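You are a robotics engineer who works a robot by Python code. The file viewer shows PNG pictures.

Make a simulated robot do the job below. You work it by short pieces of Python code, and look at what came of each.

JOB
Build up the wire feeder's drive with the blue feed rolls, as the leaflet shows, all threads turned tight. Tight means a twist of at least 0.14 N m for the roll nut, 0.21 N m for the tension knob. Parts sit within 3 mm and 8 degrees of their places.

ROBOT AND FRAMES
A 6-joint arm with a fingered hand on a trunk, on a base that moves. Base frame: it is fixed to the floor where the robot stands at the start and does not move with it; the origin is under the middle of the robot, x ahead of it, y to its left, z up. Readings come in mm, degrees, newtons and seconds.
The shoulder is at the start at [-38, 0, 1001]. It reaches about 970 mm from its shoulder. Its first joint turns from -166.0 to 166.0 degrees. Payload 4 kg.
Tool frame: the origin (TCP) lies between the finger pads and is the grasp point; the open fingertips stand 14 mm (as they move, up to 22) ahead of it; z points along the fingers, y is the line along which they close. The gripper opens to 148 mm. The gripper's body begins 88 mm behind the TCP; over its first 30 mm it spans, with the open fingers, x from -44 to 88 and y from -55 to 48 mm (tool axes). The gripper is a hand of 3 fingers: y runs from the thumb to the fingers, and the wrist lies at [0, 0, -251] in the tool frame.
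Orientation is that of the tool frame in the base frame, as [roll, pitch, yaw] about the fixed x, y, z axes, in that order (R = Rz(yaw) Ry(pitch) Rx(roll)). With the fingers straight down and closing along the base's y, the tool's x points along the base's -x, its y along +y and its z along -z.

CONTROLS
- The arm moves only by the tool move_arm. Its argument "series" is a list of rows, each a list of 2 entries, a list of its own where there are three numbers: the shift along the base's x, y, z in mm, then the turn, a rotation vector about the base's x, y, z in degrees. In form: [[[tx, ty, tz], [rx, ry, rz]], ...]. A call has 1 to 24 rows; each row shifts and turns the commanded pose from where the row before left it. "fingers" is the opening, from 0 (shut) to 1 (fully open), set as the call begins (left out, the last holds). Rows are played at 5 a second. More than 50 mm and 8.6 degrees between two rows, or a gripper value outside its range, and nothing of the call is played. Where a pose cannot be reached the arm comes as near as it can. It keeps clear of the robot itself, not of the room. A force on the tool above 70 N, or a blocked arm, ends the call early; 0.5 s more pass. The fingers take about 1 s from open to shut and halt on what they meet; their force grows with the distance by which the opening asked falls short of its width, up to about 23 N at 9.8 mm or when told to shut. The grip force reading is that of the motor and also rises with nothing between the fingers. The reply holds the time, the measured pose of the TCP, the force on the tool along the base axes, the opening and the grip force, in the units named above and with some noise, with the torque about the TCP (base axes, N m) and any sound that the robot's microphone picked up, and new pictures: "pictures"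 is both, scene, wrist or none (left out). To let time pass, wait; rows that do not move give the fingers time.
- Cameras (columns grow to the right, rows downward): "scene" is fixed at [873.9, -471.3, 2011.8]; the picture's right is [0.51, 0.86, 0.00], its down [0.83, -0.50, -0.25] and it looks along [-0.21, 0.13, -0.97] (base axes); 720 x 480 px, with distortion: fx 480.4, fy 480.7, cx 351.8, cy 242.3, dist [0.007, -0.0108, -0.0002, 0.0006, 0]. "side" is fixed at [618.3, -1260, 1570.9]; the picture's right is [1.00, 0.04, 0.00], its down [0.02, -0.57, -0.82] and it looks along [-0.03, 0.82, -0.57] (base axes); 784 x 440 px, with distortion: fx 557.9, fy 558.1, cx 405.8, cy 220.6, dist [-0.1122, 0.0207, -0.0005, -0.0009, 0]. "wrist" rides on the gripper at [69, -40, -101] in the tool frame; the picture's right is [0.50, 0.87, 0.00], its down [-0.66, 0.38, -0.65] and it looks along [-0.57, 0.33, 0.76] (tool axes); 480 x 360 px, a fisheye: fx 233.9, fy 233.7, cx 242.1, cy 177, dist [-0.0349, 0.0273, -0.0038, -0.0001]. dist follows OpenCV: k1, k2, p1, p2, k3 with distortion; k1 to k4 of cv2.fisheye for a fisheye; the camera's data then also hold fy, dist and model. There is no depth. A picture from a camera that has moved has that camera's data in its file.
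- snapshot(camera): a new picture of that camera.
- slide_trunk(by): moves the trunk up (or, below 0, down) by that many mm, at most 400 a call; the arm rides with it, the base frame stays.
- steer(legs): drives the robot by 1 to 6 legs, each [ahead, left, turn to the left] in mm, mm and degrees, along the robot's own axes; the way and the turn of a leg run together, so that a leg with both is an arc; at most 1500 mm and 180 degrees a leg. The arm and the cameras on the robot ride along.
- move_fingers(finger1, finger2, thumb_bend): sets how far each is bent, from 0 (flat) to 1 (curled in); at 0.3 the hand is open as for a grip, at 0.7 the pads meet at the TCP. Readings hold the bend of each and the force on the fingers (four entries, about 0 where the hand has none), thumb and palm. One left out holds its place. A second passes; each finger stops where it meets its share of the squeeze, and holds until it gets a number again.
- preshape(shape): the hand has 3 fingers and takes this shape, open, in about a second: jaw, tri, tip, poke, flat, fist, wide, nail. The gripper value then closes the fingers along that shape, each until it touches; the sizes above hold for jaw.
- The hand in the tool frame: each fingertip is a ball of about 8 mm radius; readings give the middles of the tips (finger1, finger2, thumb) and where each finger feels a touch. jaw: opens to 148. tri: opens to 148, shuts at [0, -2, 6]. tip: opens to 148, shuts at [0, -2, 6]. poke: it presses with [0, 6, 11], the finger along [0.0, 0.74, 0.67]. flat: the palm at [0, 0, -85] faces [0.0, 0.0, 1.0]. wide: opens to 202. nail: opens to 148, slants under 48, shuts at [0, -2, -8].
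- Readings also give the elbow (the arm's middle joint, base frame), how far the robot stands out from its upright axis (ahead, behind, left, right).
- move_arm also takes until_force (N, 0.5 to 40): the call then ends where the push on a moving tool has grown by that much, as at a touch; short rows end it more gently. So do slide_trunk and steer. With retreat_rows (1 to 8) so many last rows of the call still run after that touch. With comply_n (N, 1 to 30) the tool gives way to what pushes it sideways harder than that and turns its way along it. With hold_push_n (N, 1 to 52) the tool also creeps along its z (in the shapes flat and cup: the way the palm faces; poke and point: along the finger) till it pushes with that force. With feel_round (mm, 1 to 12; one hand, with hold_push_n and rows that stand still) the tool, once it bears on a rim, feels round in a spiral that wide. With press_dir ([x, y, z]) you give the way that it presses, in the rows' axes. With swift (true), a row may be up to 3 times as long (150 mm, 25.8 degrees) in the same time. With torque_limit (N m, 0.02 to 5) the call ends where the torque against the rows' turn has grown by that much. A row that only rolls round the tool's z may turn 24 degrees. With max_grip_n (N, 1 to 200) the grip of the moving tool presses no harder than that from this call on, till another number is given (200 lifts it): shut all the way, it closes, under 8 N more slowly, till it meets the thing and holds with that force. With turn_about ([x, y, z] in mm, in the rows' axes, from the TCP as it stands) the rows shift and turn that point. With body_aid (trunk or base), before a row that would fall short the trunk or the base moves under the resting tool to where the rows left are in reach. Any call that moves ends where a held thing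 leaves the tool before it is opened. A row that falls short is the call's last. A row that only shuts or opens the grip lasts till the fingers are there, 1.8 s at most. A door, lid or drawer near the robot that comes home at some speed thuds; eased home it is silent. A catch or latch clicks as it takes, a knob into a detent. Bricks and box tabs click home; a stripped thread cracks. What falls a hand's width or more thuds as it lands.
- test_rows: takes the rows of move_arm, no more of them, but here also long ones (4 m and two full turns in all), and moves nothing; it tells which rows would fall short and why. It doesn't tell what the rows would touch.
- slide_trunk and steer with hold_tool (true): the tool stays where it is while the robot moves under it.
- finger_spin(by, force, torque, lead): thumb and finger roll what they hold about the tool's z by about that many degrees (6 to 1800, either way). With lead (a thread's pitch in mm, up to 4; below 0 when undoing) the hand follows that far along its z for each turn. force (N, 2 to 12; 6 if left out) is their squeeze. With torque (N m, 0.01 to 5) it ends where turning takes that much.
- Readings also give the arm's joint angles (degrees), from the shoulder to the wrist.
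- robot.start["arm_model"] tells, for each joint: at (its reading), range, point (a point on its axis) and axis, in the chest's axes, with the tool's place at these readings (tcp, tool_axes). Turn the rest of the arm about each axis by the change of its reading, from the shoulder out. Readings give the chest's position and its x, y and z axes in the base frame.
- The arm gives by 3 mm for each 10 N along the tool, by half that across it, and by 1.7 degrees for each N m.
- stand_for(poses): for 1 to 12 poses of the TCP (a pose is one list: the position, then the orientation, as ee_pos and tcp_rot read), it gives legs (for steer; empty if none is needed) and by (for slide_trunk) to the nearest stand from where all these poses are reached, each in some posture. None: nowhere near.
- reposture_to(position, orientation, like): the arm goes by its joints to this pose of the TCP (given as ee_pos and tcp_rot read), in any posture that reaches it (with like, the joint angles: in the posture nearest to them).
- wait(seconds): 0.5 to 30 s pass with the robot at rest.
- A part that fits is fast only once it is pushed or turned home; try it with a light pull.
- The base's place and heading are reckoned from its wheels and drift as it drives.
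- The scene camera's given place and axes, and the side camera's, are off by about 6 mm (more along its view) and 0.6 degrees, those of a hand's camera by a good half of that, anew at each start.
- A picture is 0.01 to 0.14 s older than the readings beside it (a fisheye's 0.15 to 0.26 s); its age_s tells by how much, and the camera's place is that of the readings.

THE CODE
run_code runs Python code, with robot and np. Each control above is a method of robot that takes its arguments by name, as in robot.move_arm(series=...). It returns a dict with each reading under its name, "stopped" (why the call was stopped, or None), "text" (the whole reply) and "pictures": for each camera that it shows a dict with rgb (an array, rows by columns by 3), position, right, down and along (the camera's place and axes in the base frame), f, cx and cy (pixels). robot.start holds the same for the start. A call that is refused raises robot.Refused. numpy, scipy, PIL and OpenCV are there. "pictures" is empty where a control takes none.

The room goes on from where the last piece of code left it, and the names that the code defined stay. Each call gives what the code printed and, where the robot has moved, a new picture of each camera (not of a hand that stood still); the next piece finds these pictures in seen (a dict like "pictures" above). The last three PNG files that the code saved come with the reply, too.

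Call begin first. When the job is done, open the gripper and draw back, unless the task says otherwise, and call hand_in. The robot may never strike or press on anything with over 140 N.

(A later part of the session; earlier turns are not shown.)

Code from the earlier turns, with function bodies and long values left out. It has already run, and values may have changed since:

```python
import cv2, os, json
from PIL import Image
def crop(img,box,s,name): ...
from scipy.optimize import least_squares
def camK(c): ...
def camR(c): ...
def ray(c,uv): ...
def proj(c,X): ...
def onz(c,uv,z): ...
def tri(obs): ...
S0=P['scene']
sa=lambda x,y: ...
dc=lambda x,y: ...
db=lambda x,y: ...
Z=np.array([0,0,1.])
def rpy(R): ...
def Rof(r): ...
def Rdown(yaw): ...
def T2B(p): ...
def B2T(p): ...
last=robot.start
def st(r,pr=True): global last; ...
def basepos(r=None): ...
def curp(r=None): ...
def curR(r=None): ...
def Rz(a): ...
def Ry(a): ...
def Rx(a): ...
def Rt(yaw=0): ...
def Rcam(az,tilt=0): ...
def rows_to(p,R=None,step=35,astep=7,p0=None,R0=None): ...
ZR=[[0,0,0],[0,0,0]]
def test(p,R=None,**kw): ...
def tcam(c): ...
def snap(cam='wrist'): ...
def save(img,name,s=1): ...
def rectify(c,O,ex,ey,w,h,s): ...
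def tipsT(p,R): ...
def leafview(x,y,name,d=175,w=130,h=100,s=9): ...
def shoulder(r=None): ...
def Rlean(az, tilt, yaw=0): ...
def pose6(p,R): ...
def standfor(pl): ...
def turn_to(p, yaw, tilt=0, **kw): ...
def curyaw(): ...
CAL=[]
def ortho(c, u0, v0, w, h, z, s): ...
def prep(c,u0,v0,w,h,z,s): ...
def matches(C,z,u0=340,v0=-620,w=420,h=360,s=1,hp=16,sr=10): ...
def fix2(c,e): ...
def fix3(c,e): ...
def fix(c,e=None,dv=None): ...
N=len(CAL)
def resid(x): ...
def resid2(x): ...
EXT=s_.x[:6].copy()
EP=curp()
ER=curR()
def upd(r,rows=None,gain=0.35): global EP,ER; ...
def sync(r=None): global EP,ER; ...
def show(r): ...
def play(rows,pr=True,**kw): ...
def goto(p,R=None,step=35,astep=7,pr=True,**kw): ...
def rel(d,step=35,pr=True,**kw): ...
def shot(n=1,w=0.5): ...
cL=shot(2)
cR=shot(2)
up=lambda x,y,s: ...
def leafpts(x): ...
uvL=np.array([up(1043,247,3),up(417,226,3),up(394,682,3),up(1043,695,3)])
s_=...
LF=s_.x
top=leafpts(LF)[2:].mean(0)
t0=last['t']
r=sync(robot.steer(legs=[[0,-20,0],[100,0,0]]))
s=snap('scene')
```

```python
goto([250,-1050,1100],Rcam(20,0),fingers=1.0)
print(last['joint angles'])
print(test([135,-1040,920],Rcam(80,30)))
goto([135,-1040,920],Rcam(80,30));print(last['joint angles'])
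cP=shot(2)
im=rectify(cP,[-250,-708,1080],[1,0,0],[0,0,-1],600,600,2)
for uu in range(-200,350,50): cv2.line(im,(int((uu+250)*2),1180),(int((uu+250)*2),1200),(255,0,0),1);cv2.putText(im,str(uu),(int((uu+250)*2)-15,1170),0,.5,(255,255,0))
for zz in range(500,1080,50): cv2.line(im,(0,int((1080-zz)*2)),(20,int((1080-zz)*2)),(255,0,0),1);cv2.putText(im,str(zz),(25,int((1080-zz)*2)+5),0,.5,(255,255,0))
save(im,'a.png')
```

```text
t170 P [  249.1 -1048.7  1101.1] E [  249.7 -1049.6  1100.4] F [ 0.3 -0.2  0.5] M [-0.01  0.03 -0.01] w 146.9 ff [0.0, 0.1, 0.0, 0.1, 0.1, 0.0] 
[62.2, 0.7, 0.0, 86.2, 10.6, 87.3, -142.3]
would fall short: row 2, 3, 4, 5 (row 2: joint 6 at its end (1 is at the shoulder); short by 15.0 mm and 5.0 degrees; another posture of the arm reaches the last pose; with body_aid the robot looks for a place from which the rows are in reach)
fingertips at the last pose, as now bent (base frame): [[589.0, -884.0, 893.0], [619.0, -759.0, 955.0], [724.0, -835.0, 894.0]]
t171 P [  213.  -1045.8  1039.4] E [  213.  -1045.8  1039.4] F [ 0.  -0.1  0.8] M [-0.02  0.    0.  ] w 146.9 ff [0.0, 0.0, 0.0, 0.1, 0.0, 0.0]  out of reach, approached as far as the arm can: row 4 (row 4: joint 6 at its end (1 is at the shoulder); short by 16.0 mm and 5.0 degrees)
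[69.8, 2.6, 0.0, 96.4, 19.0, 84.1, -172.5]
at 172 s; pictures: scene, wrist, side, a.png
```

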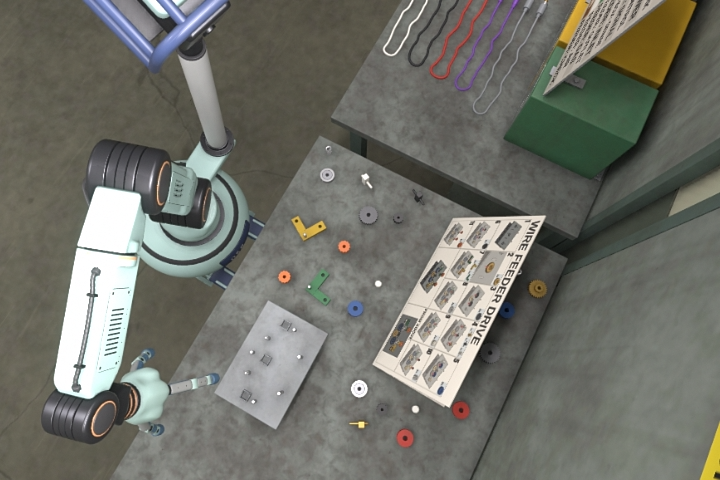

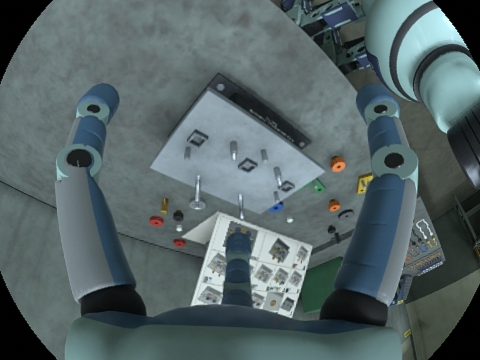

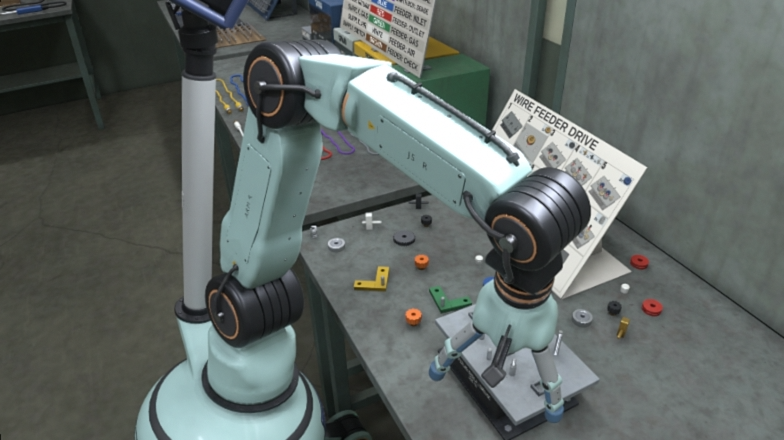

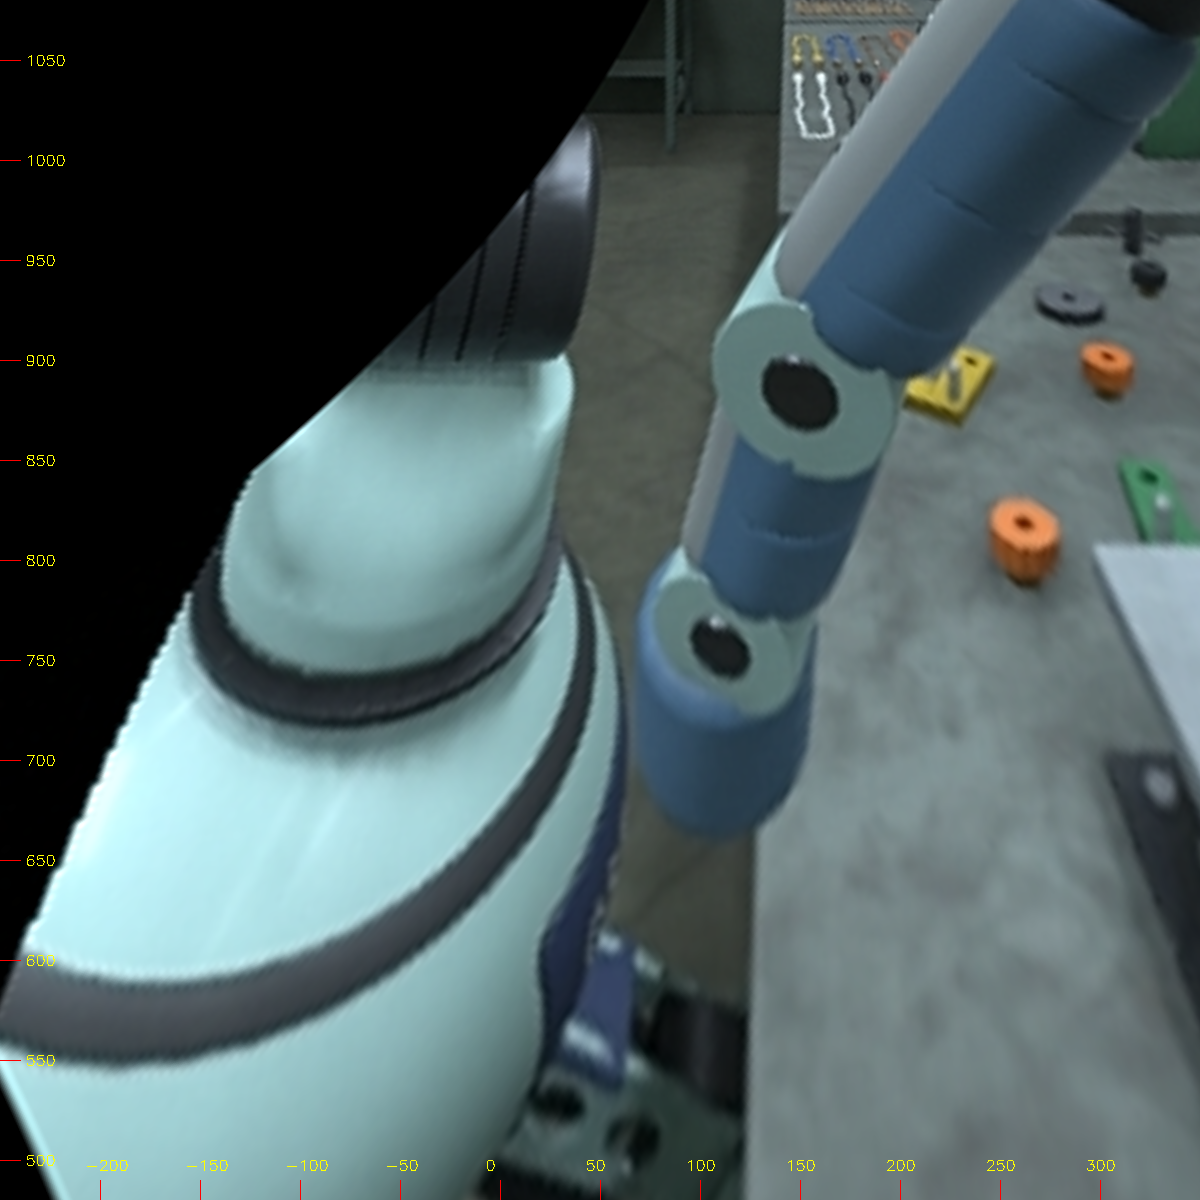

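```python
r=sync(robot.steer(legs=[[-20,0,0]]));show(r)
r=sync(robot.slide_trunk(by=200));show(r);print(shoulder(),basepos())
goto([190,-1060,1080],Rcam(40,10));print(last['joint angles'])
def profile(c,v,name):
    im=rectify(c,[-250,v,1080],[1,0,0],[0,0,-1],600,600,2)
    for uu in range(-200,350,50): cv2.line(im,(int((uu+250)*2),1180),(int((uu+250)*2),1200),(255,0,0),1);cv2.putText(im,str(uu),(int((uu+250)*2)-15,1170),0,.5,(255,255,0))
    for zz in range(500,1080,50): cv2.line(im,(0,int((1080-zz)*2)),(20,int((1080-zz)*2)),(255,0,0),1);cv2.putText(im,str(zz),(25,int((1080-zz)*2)+5),0,.5,(255,255,0))
    cv2.rectangle(im,((133+250)*2,(1080-820)*2),(1199,(1080-785)*2),(255,0,0),1)
    save(im,name)
goto([190,-1060,900],Rcam(45,10));print(last['joint angles'])
cP=shot(2);profile(cP,basepos()[1],'a.png')
```

```text
t173 P [  191.4 -1044.8  1039.9] E [  191.4 -1044.8  1039.9] F [-1.2  0.8 -1.2] M [ 0.03  0.01 -0.01] w 146.9 ff [0.1, 0.0, 0.0, 0.0, 0.0, 0.0] 
t176 P [  189.  -1046.1  1237.5] E [  189.  -1046.1  1237.5] F [-0.6 -0.2  0.5] M [-0.01 -0.02  0.01] w 146.9 ff [0.0, 0.0, 0.0, 0.0, 0.1, 0.0] 
[ -14.16 -708.03 1167.44] (np.float64(-2.5078630014259056), np.float64(-705.0912285819234), 0.1999999999999993)
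t177 P [  193.6 -1054.7  1134.7] E [  193.6 -1054.7  1134.7] F [ 0.1  0.5 -0.8] M [0.01 0.   0.02] w 146.9 ff [0.0, 0.0, 0.1, 0.1, 0.0, 0.1]  out of reach, approached as far as the arm can: row 4 (row 4: joint 6 at its end (1 is at the shoulder); short by 22.0 mm and 1.0 degrees)
[66.7, 8.5, 0.0, 111.3, 13.7, 63.5, -173.0]
t178 P [  195.6 -1054.6  1113.4] E [  195.6 -1054.6  1113.4] F [-0.1 -0.2 -0.4] M [-0.02  0.   -0.01] w 146.9 ff [0.0, 0.1, 0.1, 0.1, 0.1, 0.0]  out of reach, approached as far as the arm can: row 1 (row 1: joint 6 at its end (1 is at the shoulder); short by 12.0 mm and 1.0 degrees)
[65.9, 9.9, 0.0, 113.3, 13.3, 59.8, -172.3]
at 178 s; pictures: scene, wrist, side, a.png
```

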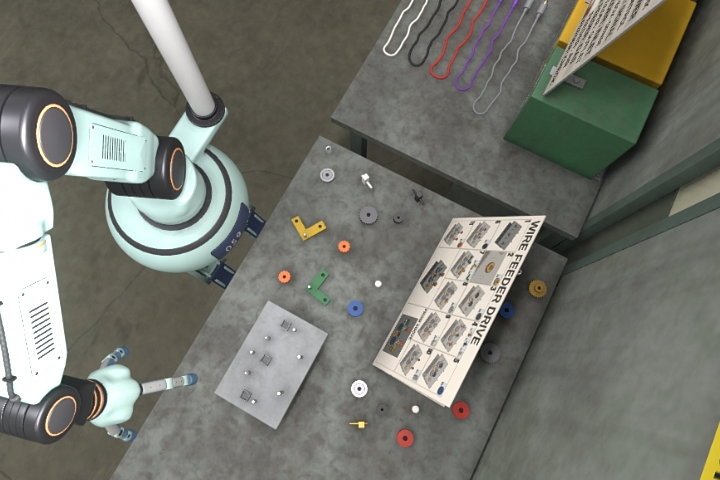

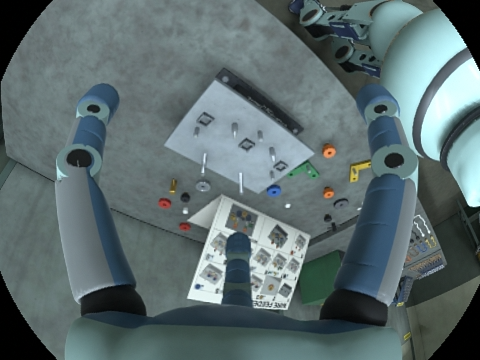

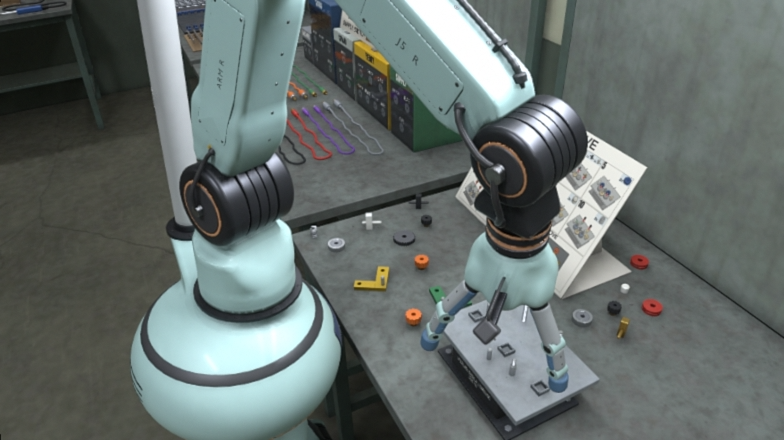

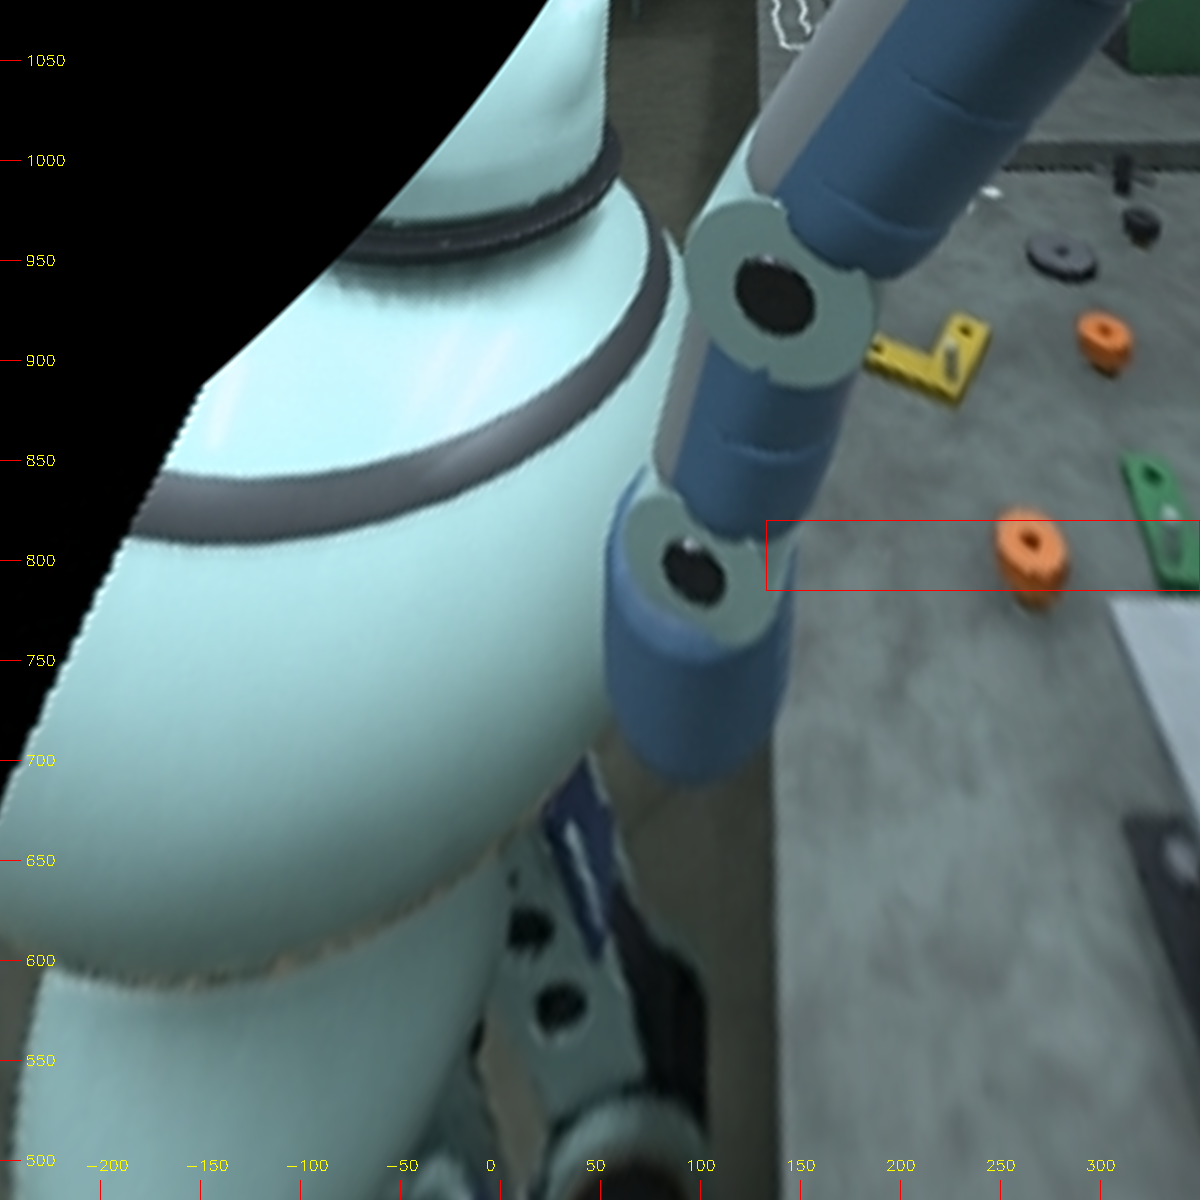

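```python
def play(rows,pr=True,**kw):
    while rows:
        ch=rows[:24];r=robot.move_arm(series=ch,**kw);rows=rows[24:]
        if not r['stopped'] and 'out of reach' in r['text']: r['stopped']='SHORT'
        st(r,False);upd(r,ch)
        if r['stopped']: break
    if pr or r['stopped']: show(r)
    return r
goto([250,-950,1150],Rt(-30));goto([350,-720,1180],Rt(-90))
r=sync(robot.steer(legs=[[0,45,0],[15,0,0]]));show(r);print(shoulder(),basepos())
r=sync(robot.preshape(shape='jaw'))
goto([560,-617,1170],Rcam(-30,0))
cL=shot(2);save(cL['rgb'],'a.png',2.5);print(proj(cL,leafpts(LF))*2.5)
print(test([690,-617,1105],Rlean(0,3,-92)))
```

```text
t180 P [ 250.1 -950.2 1150.3] E [ 250.  -950.1 1150.1] F [ 0.2 -0.4  0. ] M [0.01 0.03 0.  ] w 146.9 ff [0.1, 0.1, 0.1, 0.0, 0.1, 0.0] 
t182 P [ 350.4 -719.1 1179.8] E [ 350.2 -719.7 1179.9] F [-0.7  0.4 -0.4] M [-0.    0.01  0.  ] w 146.9 ff [0.0, 0.0, 0.1, 0.0, 0.1, 0.0] 
t184 P [ 366.4 -676.2 1179. ] E [ 366.4 -676.2 1179. ] F [ 0.3 -0.4  0.2] M [-0.01  0.02  0.01] w 146.9 ff [0.0, 0.0, 0.1, 0.1, 0.1, 0.0] 
[   3.84 -663.27 1167.88] (np.float64(8.668680152749157), np.float64(-659.912307798854), 0.1999999999999993)
t187 P [ 559.6 -619.  1169.3] E [ 559.9 -617.7 1169.8] F [0.2 0.1 0. ] M [-0.02  0.    0.  ] w 146.9 ff [0.1, 0.0, 0.0, 0.0, 0.0, 0.0] 
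[[ 854.09   18.92]
 [ 380.69  244.04]
 [ 407.42  609.23]
 [1111.87  355.12]]
every row is in reach
fingertips at the last pose, as now bent (base frame): [[909.0, -98.0, 1101.0], [977.0, -222.0, 1100.0], [835.0, -219.0, 1095.0]]
at 187 s; pictures: scene, wrist, side, a.png
```

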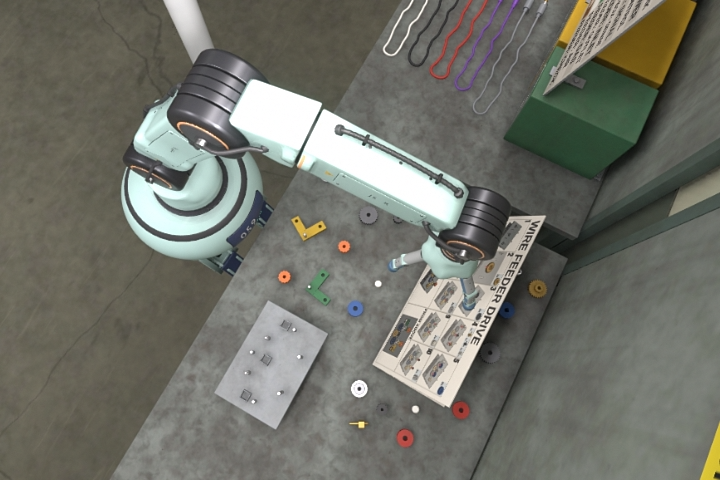

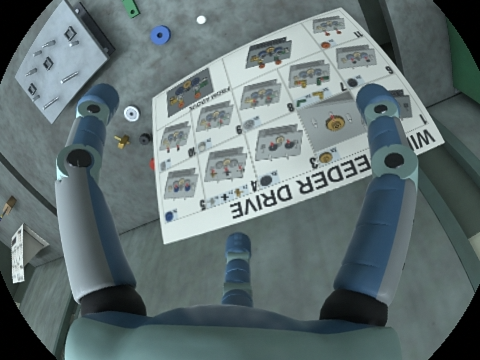

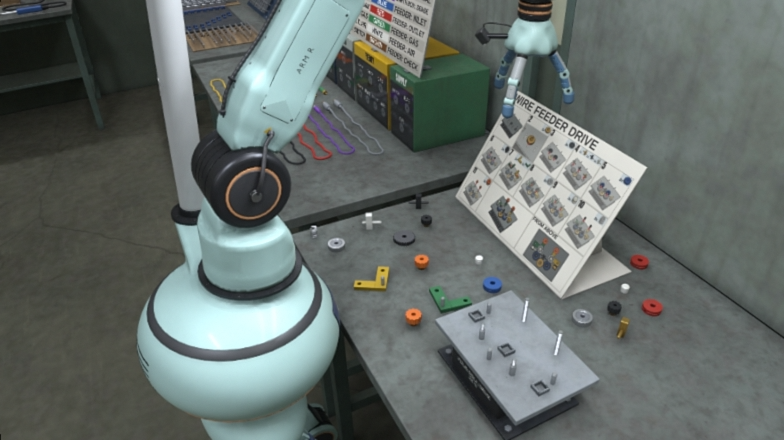

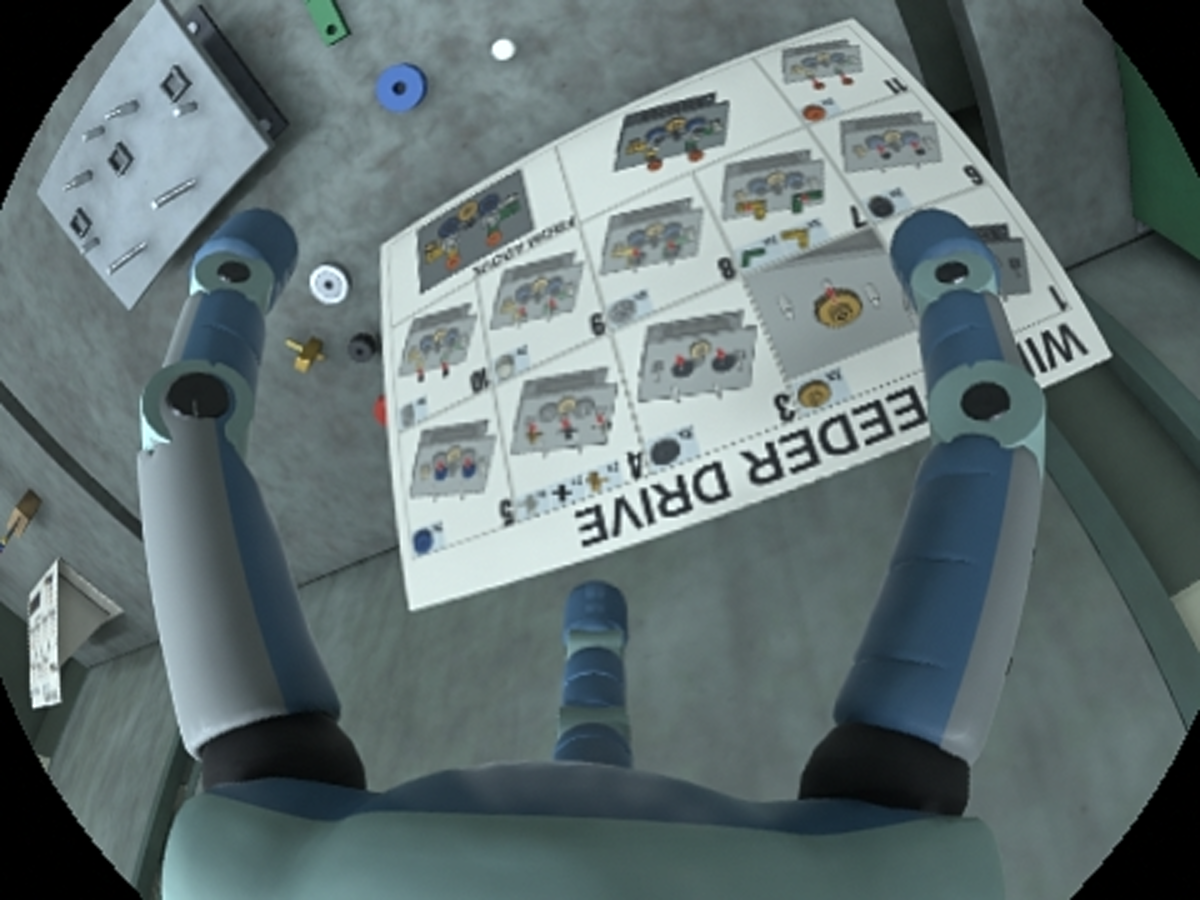

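```python
RL=Rlean(0,0,-92.3)
goto([684,-617,1115],Rlean(0,4,-92.3),fingers=0.75)
goto([684,-617,1090],Rlean(0,2,-92.3))
goto([683.5,-617,1065],RL,step=6,until_force=3)
c=shot();save(c['rgb'],'a.png',2)
r=play([ZR],fingers=0.0,max_grip_n=6);r=st(robot.wait(seconds=1));show(r);print(r['fingertips'],r['grip_force'],r['joint angles'])
```

```text
t189 P [ 685.5 -617.8 1113.1] E [ 684.5 -617.3 1114.3] F [0.  0.8 0. ] M [-0.02 -0.03  0.  ] w 105.8 ff [0.0, 0.1, 0.1, 0.0, 0.0, 0.0] 
t189 P [ 683.1 -617.1 1089.5] E [ 683.7 -617.  1089.8] F [-0.3 -0.4  0.6] M [ 0.02 -0.02  0.01] w 108.4 ff [0.1, 0.1, 0.1, 0.0, 0.0, 0.0] 
t191 P [ 684.1 -616.5 1064.7] E [ 683.7 -616.8 1064.9] F [ 0.2 -0.3  0.1] M [0.03 0.01 0.03] w 108.4 ff [0.0, 0.0, 0.1, 0.0, 0.0, 0.0] 
t195 P [ 684.3 -616.5 1065. ] E [ 683.9 -616.7 1064.9] F [ 1.6 -0.8  1. ] M [0.   0.08 0.02] w 6.6 ff [1.3, 2.1, 0.0, 0.0, 2.9, 0.0] 
t 196.0 T [ 683.84 -616.48 1064.8 ] rot [-179.9, -0.2, 118.1] F [-0.5, -0.4, -0.6] M [-0.1, 0.17, 0.02] w 9.2 g 5.6 stop None
t196 P [ 683.8 -616.5 1064.8] E [ 683.9 -616.7 1064.9] F [-0.6 -0.1 -0.6] M [0.   0.2  0.02] w 9.2 ff [2.8, 3.8, 0.0, 0.0, 6.1, 0.1] 
[[6.4, 3.9, 5.5], [-6.6, 3.8, 5.2], [0.0, -16.8, 5.8]] 5.6 [-3.8, 52.7, 0.0, 43.8, -0.1, 79.5, 6.3]
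at 196 s; pictures: scene, wrist, side, a.png
```

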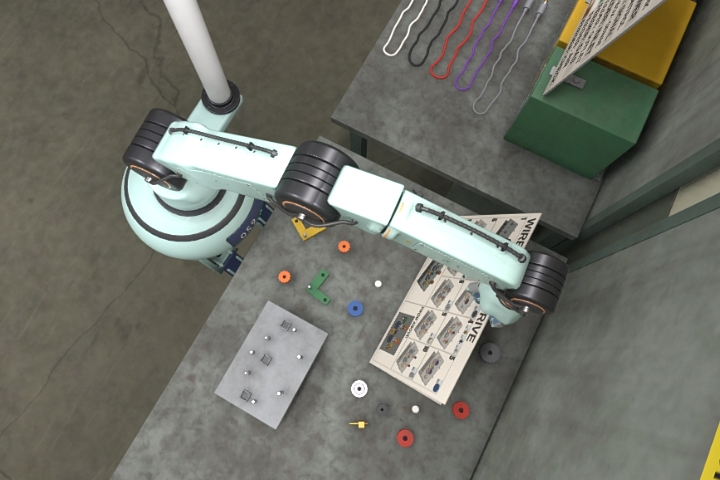

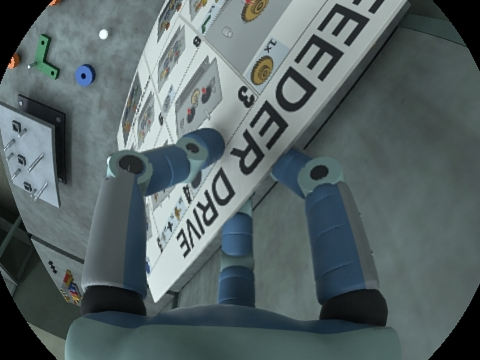

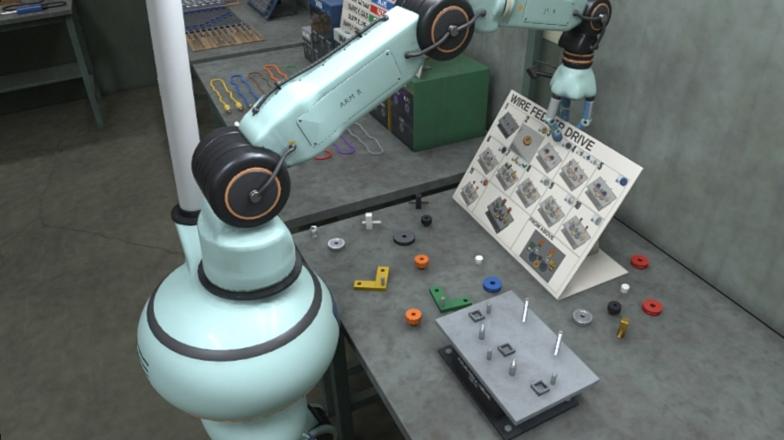

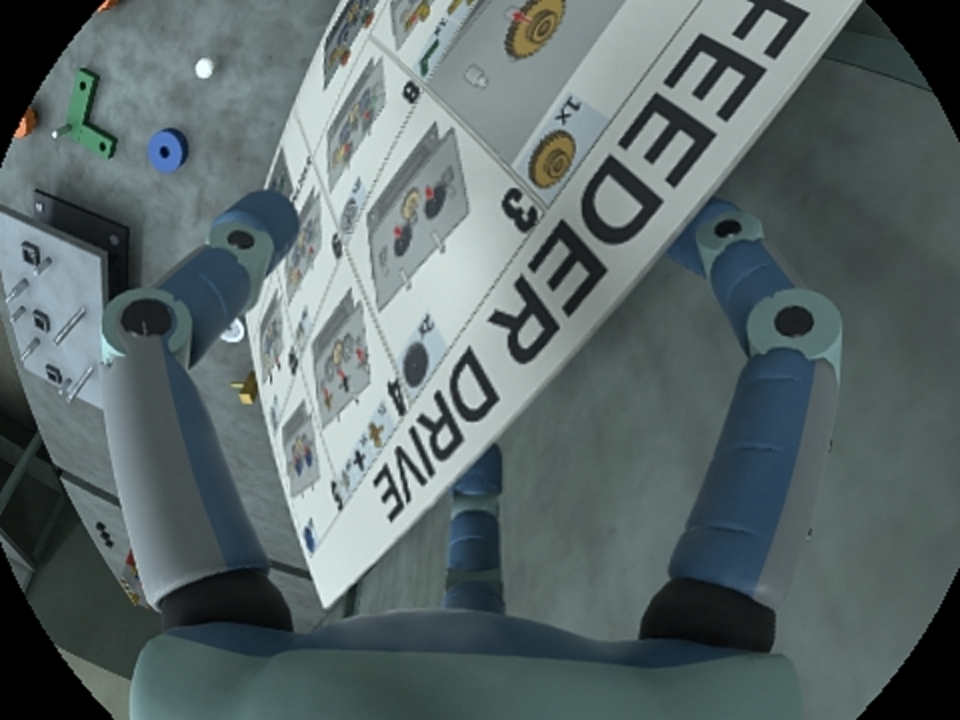

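```python
def path(pts,Rs=None):
    rows=[];p0=EP;R0=ER
    for i,p in enumerate(pts):
        R=R0 if Rs is None else Rs[i]
        rows+=rows_to(p,R,step=45,astep=8,p0=p0,R0=R0);p0=np.array(p,float);R0=R
    return rows
d_=Rz(-2.3)@np.array([1,0,0.])
G0=EP.copy()
def arcpt(a,G=G0,a0=60): return G+274*((np.cos(np.radians(a))-np.cos(np.radians(a0)))*d_+(np.sin(np.radians(a))-np.sin(np.radians(a0)))*Z)
r=play(path([arcpt(a) for a in np.arange(61,71,1.0)]),max_grip_n=10);print(r['fingertips'])
s1=snap('side')
r=play(path([arcpt(a) for a in np.arange(71,83,1.0)]));print(r['fingertips'])
r=play([ZR]*4,max_grip_n=200);print(r['fingertips'],r['grip_force'])
s2=snap('side')
r=rel([0,0,20],step=4);r=st(robot.wait(seconds=1.5));print(r['fingertips'],r['finger forces'])
Image.fromarray(np.hstack([s['rgb'][0:330,380:700] for s in (s1,s2,snap('side'))])).save('a.png')
```

```text
t198 P [ 640.  -616.1 1085.9] E [ 640.4 -615.4 1085.4] F [ 0.9 -0.5 -1.6] M [ 0.01 -0.03 -0.01] w 7.9 ff [0.0, 0.1, 0.1, 0.1, 4.0, 0.0] 
[[6.2, 3.8, 4.7], [-5.7, 3.1, 5.1], [0.3, -12.8, 5.2]]
t201 P [ 584.6 -612.5 1098.4] E [ 585.  -612.7 1098.8] F [ 1.2 -0.1 -1.6] M [0. 0. 0.] w 6.5 ff [0.0, 0.0, 0.0, 0.0, 6.5, 0.0] 
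[[6.4, 2.7, 4.9], [-4.7, 2.5, 4.9], [0.3, -12.8, 5.2]]
t202 P [ 584.7 -610.6 1098. ] E [ 585.  -612.7 1098.8] F [ 0.2 -0.2 -3.1] M [0.01 0.01 0.01] w 6.8 ff [0.1, 0.0, 0.1, 0.1, 17.7, 0.0] 
[[6.4, 2.7, 4.9], [-4.0, 2.0, 4.9], [0.4, -11.6, 4.3]] 23.1
t204 P [ 583.8 -611.9 1118.6] E [ 584.6 -612.4 1118.7] F [ 0.3  0.1 -2. ] M [0.01 0.05 0.  ] w 6.8 ff [0.0, 0.0, 0.1, 0.1, 17.7, 0.0] 
t 205.1 T [ 583.78 -611.97 1118.7 ] rot [-179.8, -0.2, 118.0] F [-0.6, 0.3, -2.5] M [0.0, 0.04, 0.01] w 6.8 g 23.0 stop None
[[6.4, 2.7, 4.9], [-4.0, 2.0, 4.9], [0.4, -11.6, 4.3]] [0.0, 0.2, 0.1, 0.1, 17.7, 0.1]
at 205 s; pictures: scene, wrist, side, a.png
```

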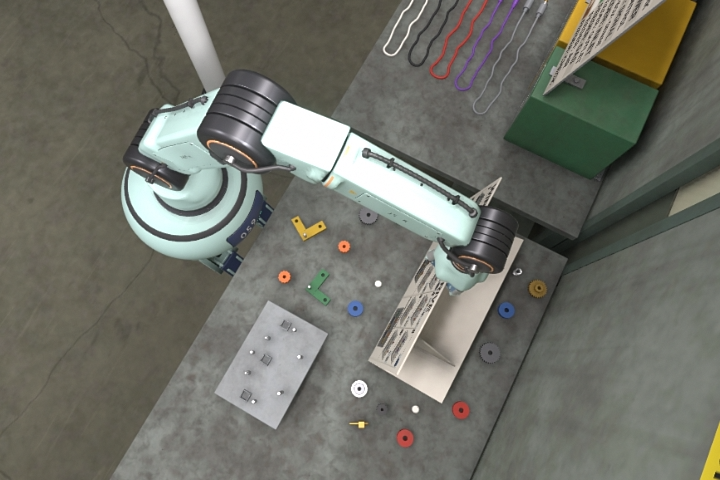

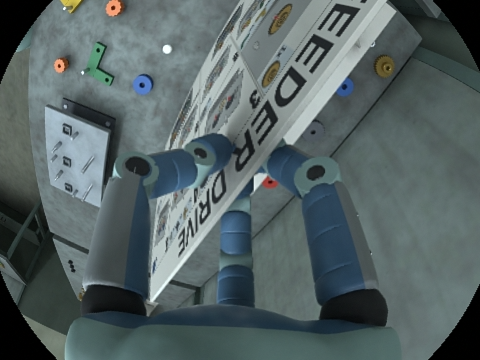

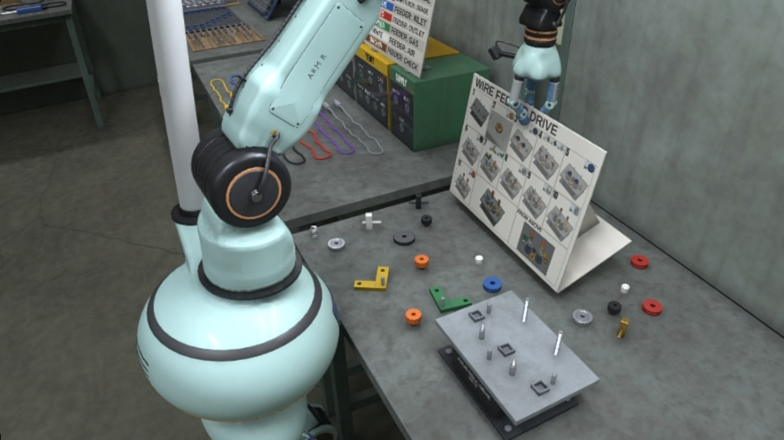

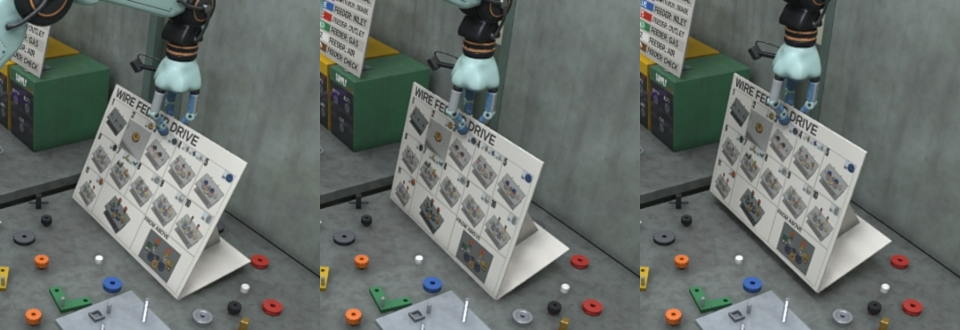

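```python
r=rel([-10,0,70],step=10)
r=rel([0,-150,0],step=10)
r=sync(robot.steer(legs=[[-10,-240,0],[0,-240,0]]));show(r);print(basepos(),r['fingertips'])
r=st(robot.wait(seconds=1.5))
```

```text
t207 P [ 573.3 -611.8 1188.7] E [ 574.1 -612.2 1188.7] F [ 0.6 -0.7 -1.8] M [0.02 0.03 0.02] w 6.8 ff [0.0, 0.1, 0.0, 0.0, 17.7, 0.1] 
t211 P [ 574.8 -762.1 1189.4] E [ 574.1 -762.2 1188.7] F [ 0.4 -0.9 -3.2] M [-0.03  0.01  0.05] w 6.8 ff [0.1, 0.0, 0.0, 0.0, 17.8, 0.1] 
t216 P [  569.2 -1239.1  1188.6] E [  569.2 -1239.1  1188.6] F [ 0.1  0.2 -2.5] M [ 0.01  0.04 -0.02] w 6.8 ff [0.0, 0.0, 0.1, 0.0, 17.9, 0.0] 
(np.float64(1.8757489380781038), np.float64(-1138.6012214844675), 0.6000000000000014) [[6.4, 2.7, 4.9], [-4.0, 2.0, 4.9], [-0.4, -11.3, 4.5]]
t 217.2 T [  569.77 -1239.84  1190.2 ] rot [-179.9, -0.2, 118.4] F [0.4, 0.4, -3.7] M [-0.01, -0.01, 0.03] w 6.8 g 22.5 stop None
at 217 s; pictures: scene, wrist, side
```

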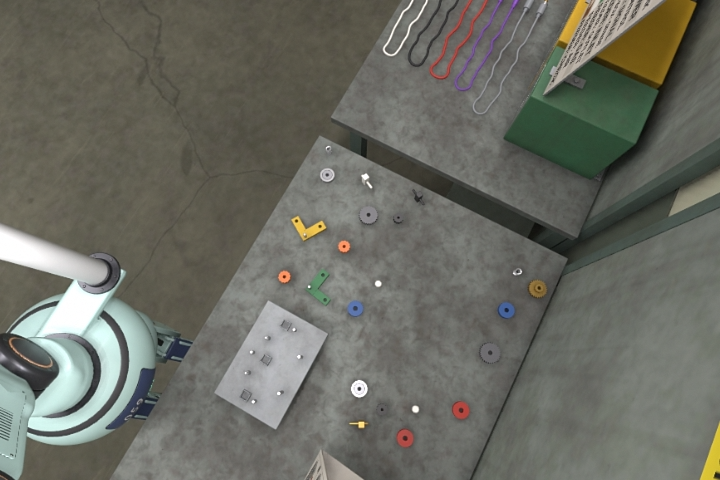

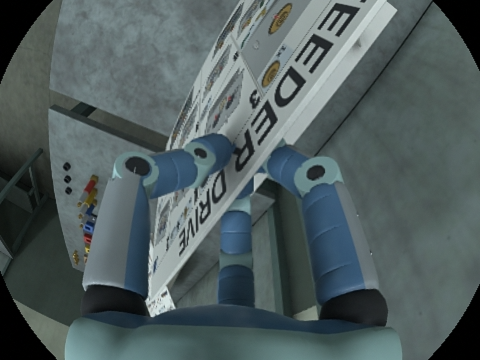

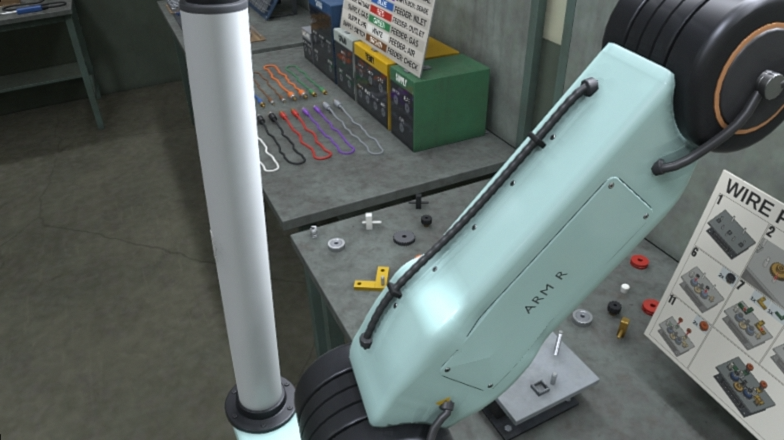

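```python
goto([560,-1258,1106],None,step=10)
r=play([[[0,0,-1],[0,0,0]]]*9,until_force=3)
r=st(robot.wait(seconds=1));print(r['fingertips'])
G1=EP.copy()
r=play(path([arcpt(a,G1,82) for a in np.arange(81,70,-1.0)]),max_grip_n=8);print(r['fingertips'])
r=play(path([arcpt(a,G1,82) for a in np.arange(70,60.4,-0.5)]),max_grip_n=5);print(r['fingertips'])
r=st(robot.wait(seconds=1))
s=snap('scene');Image.fromarray(np.hstack([cv2.resize(x['rgb'][250:310,490:560],None,fx=8,fy=8,interpolation=cv2.INTER_CUBIC) for x in (S0,s)])).save('a.png')
```

```text
t220 P [  559.3 -1259.1  1105.4] E [  559.8 -1258.4  1105.8] F [-0.3  0.2 -1.9] M [ 0.01  0.01 -0.01] w 6.8 ff [0.0, 0.1, 0.1, 0.0, 18.0, 0.1] 
t222 P [  560.2 -1258.7  1097.8] E [  559.9 -1258.5  1097.1] F [ 1.   0.3 -0.4] M [-0.01  0.02  0.  ] w 6.6 ff [0.0, 0.0, 0.1, 0.1, 18.3, 0.0] 
t 222.6 T [  560.05 -1258.72  1097.8 ] rot [-179.9, -0.2, 118.3] F [0.1, 0.3, -0.4] M [-0.02, 0.02, 0.01] w 6.6 g 23.4 stop None
[[6.4, 2.7, 4.9], [-4.0, 2.0, 4.9], [-0.4, -11.3, 4.5]]
t225 P [  609.2 -1261.6  1085.8] E [  610.3 -1260.9  1085.2] F [-0.9  0.6  0.4] M [0.02 0.06 0.05] w 5.2 ff [0.2, 1.2, 0.1, 0.0, 7.5, 0.0] 
[[6.1, 2.9, 6.2], [-5.3, 2.4, 6.3], [-0.3, -11.5, 4.7]]
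t230 P [  656.2 -1262.3  1066.8] E [  656.6 -1262.4  1064.3] F [-1.6  0.4  4.3] M [0.05 0.33 0.03] w 5.9 ff [3.1, 5.2, 0.0, 0.1, 12.7, 0.0] 
[[6.6, 4.0, 5.8], [-5.3, 5.6, 5.1], [0.5, -14.4, 6.2]]
t 230.6 T [  656.27 -1262.24  1066.8 ] rot [-179.4, -0.2, 118.4] F [-1.4, -0.9, 4.0] M [-0.13, 0.31, 0.05] w 5.9 g 5.2 stop None
at 231 s; pictures: scene, wrist, side, a.png
```

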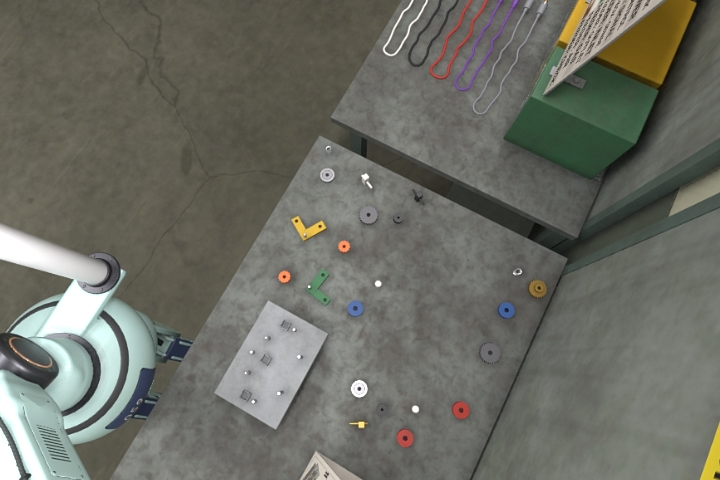

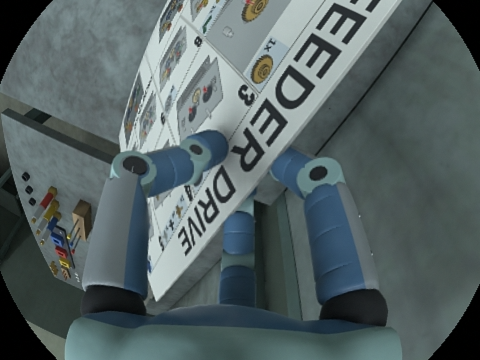

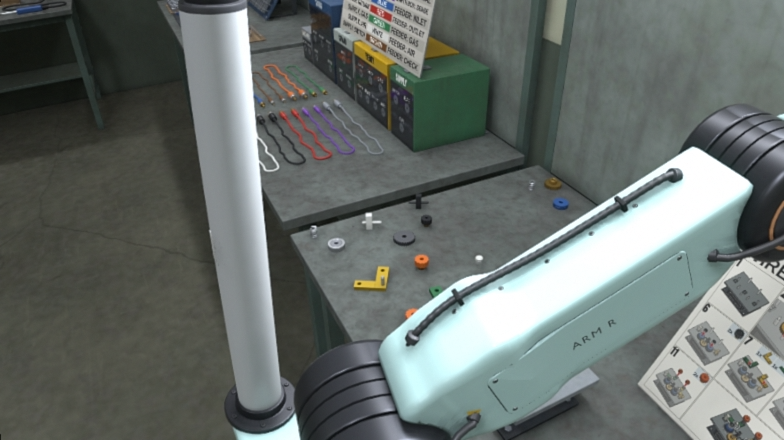

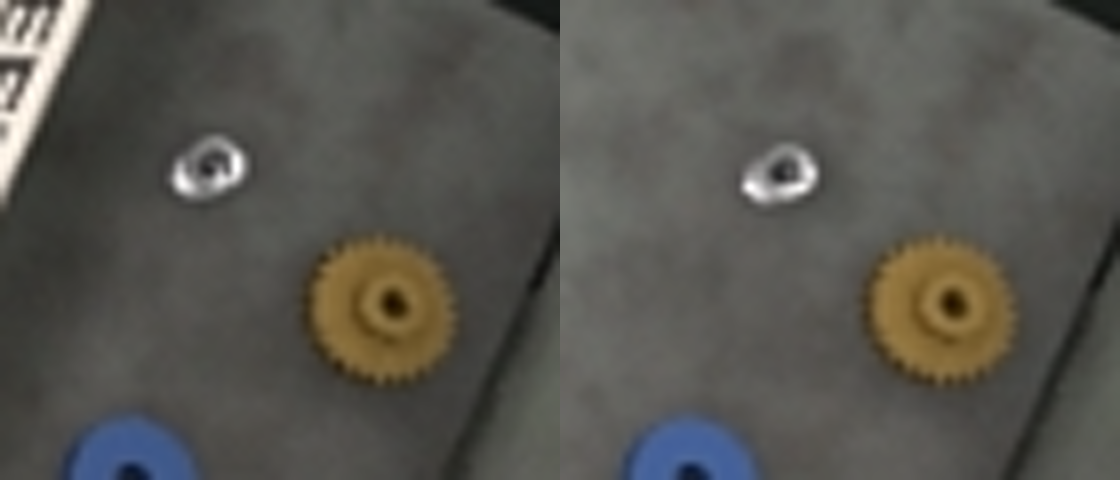

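```python
r=play([ZR]*2,fingers=0.7,max_grip_n=200)
r=rel([8,0,45],step=10)
r=goto([480,-1200,1180])
cL2=shot();save(cL2['rgb'],'a.png',2)
r=goto([330,-1200,1150],Rt(-90))
r=sync(robot.steer(legs=[[-20,480,0]]));show(r);print(basepos())
```

```text
t233 P [  656.  -1261.3  1067.2] E [  656.  -1261.3  1067.2] F [-0.5  0.1  0.3] M [ 0.02 -0.    0.02] w 101.3 ff [0.1, 0.2, 0.0, 0.0, 0.0, 0.0] 
t234 P [  665.5 -1262.4  1109.4] E [  665.5 -1262.4  1109.4] F [0.9 0.5 0.3] M [-0.01 -0.02  0.03] w 101.3 ff [0.1, 0.1, 0.0, 0.0, 0.0, 0.0] 
t236 P [  481.  -1199.6  1179. ] E [  480.4 -1199.9  1179.6] F [-0.2  0.   0.1] M [ 0.03 -0.02  0.  ] w 101.3 ff [0.0, 0.1, 0.0, 0.1, 0.1, 0.1] 
t238 P [  329.6 -1199.5  1151.1] E [  329.9 -1199.8  1150.4] F [ 0.6 -0.4  0. ] M [-0.02  0.02  0.01] w 101.3 ff [0.0, 0.0, 0.0, 0.0, 0.0, 0.0] 
t243 P [ 310.8 -719.  1151.4] E [ 310.8 -719.  1151.4] F [-0.1  0.2 -0.7] M [ 0.01  0.05 -0.01] w 101.3 ff [0.0, 0.0, 0.0, 0.1, 0.0, 0.0] 
(np.float64(-17.35375586860569), np.float64(-663.5015728370603), 0.6999999999999993)
at 243 s; pictures: scene, wrist, side, a.png
```

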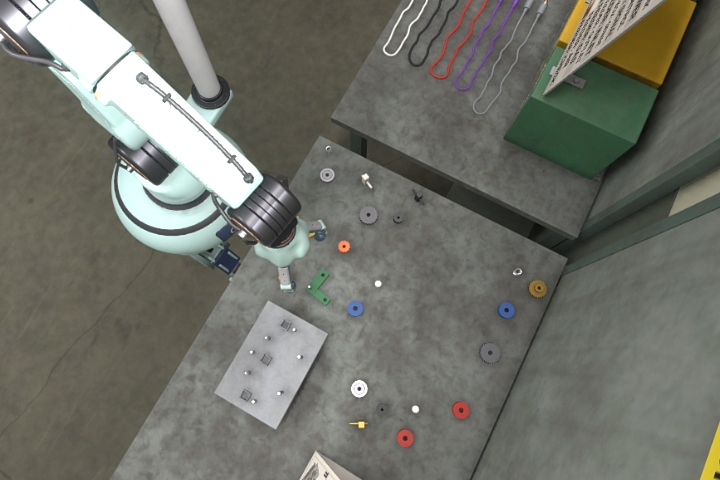

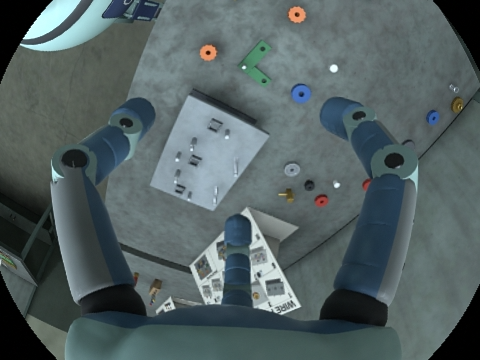

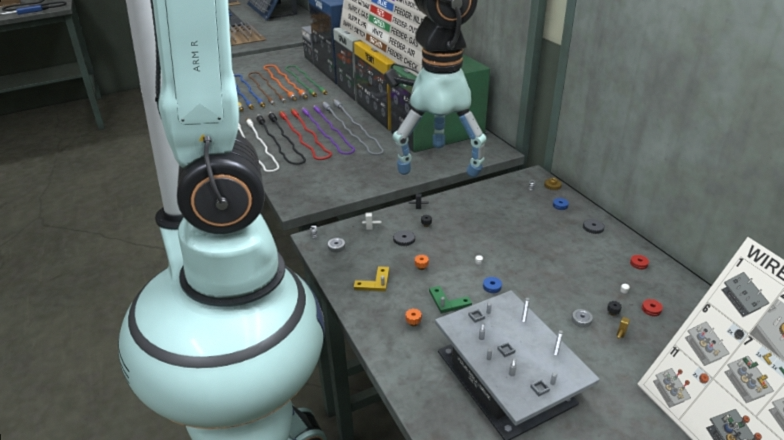

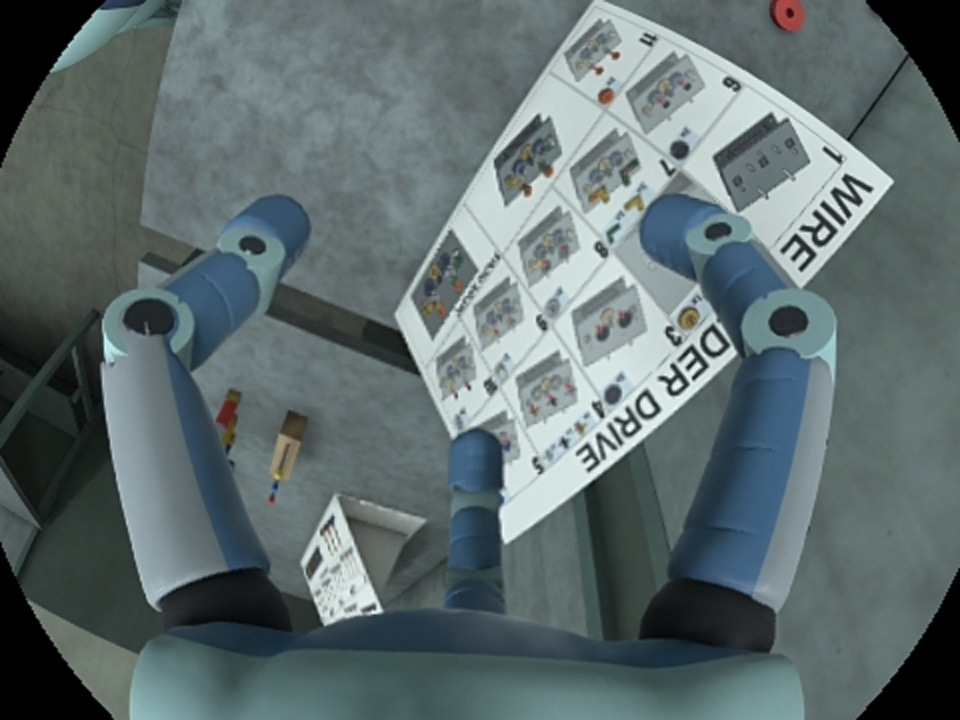

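```python
REF=(400,-700,700,560)
def mosaic(C):
    G=[prep(c,*REF,820.3,1) for c in C]
    k=np.ones((9,9),np.uint8);ms=[cv2.erode(m.astype(np.uint8),k)>0 for g,m in G]
    n=np.sum(ms,0);return (np.sum([g*m for (g,_),m in zip(G,ms)],0)/np.maximum(n,1)).astype(np.float32),n>0
REFG,REFM=mosaic([fix(c,EXT,s_dv) for c,s_dv in zip(CAL,np.zeros((N,6)))])
def localize(c,sr=25,hp=20):
    g,m=prep(c,*REF,820.3,1);u0,v0,w,h=REF;A=[];B=[]
    for y in range(hp+sr,h-hp-sr,15):
        for x in range(hp+sr,w-hp-sr,15):
            if not(m[y-hp-3:y+hp+4,x-hp-3:x+hp+4].all() and REFM[y-hp:y+hp+1,x-hp:x+hp+1].all()): continue
            res=cv2.matchTemplate(REFG[y-hp-sr:y+hp+sr+1,x-hp-sr:x+hp+sr+1],g[y-hp:y+hp+1,x-hp:x+hp+1],cv2.TM_CCOEFF_NORMED)
            _,mx,_,(a,b)=cv2.minMaxLoc(res)
            if mx<0.6 or a in(0,2*sr) or b in (0,2*sr): continue
            dx=.5*(res[b,a-1]-res[b,a+1])/(res[b,a-1]-2*mx+res[b,a+1]);dy=.5*(res[b-1,a]-res[b+1,a])/(res[b-1,a]-2*mx+res[b+1,a])
            A.append([u0+h/2-y-.5,v0+w/2-x-.5]);B.append([u0+h/2-(y+b-sr+dy)-.5,v0+w/2-(x+a-sr+dx)-.5])
    A=np.array(A);B=np.array(B);O=np.array([350,-700.])
    if len(A)<5: return None
    f=lambda x:((B-O)@Rz(x[2])[:2,:2].T+O+x[:2]-A).ravel()
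    s=least_squares(f,np.r_[np.median(A-B,0),0],loss='cauchy',f_scale=0.5)
    return s.x,len(A),np.median(np.abs(s.fun))   # now = ref turned about O + shift
r=sync(robot.slide_trunk(by=-212));show(r);print(shoulder(),basepos())
goto([380,-640,990],Rt(-30),fingers=1.0)
c=shot(2);print(localize(c))
```

```text
t246 P [ 310.5 -718.5  939. ] E [ 310.5 -718.5  939. ] F [ 0.2 -0.2 -0.5] M [-0.03  0.02 -0.01] w 101.3 ff [0.0, 0.1, 0.1, 0.0, 0.1, 0.1] 
[ -48.87 -664.39  954.68] (np.float64(-17.35375586860569), np.float64(-663.5015728370603), 0.6999999999999993)
t248 P [ 378.7 -639.8  990.5] E [ 379.5 -639.9  990.2] F [ 0.2  0.3 -0.4] M [-0.02  0.03 -0.01] w 146.8 ff [0.0, 0.0, 0.1, 0.0, 0.1, 0.0] 
(array([3.54, 4.8 , 0.71]), 89, np.float64(0.18620065185174894))
at 249 s; pictures: scene, wrist, side
```

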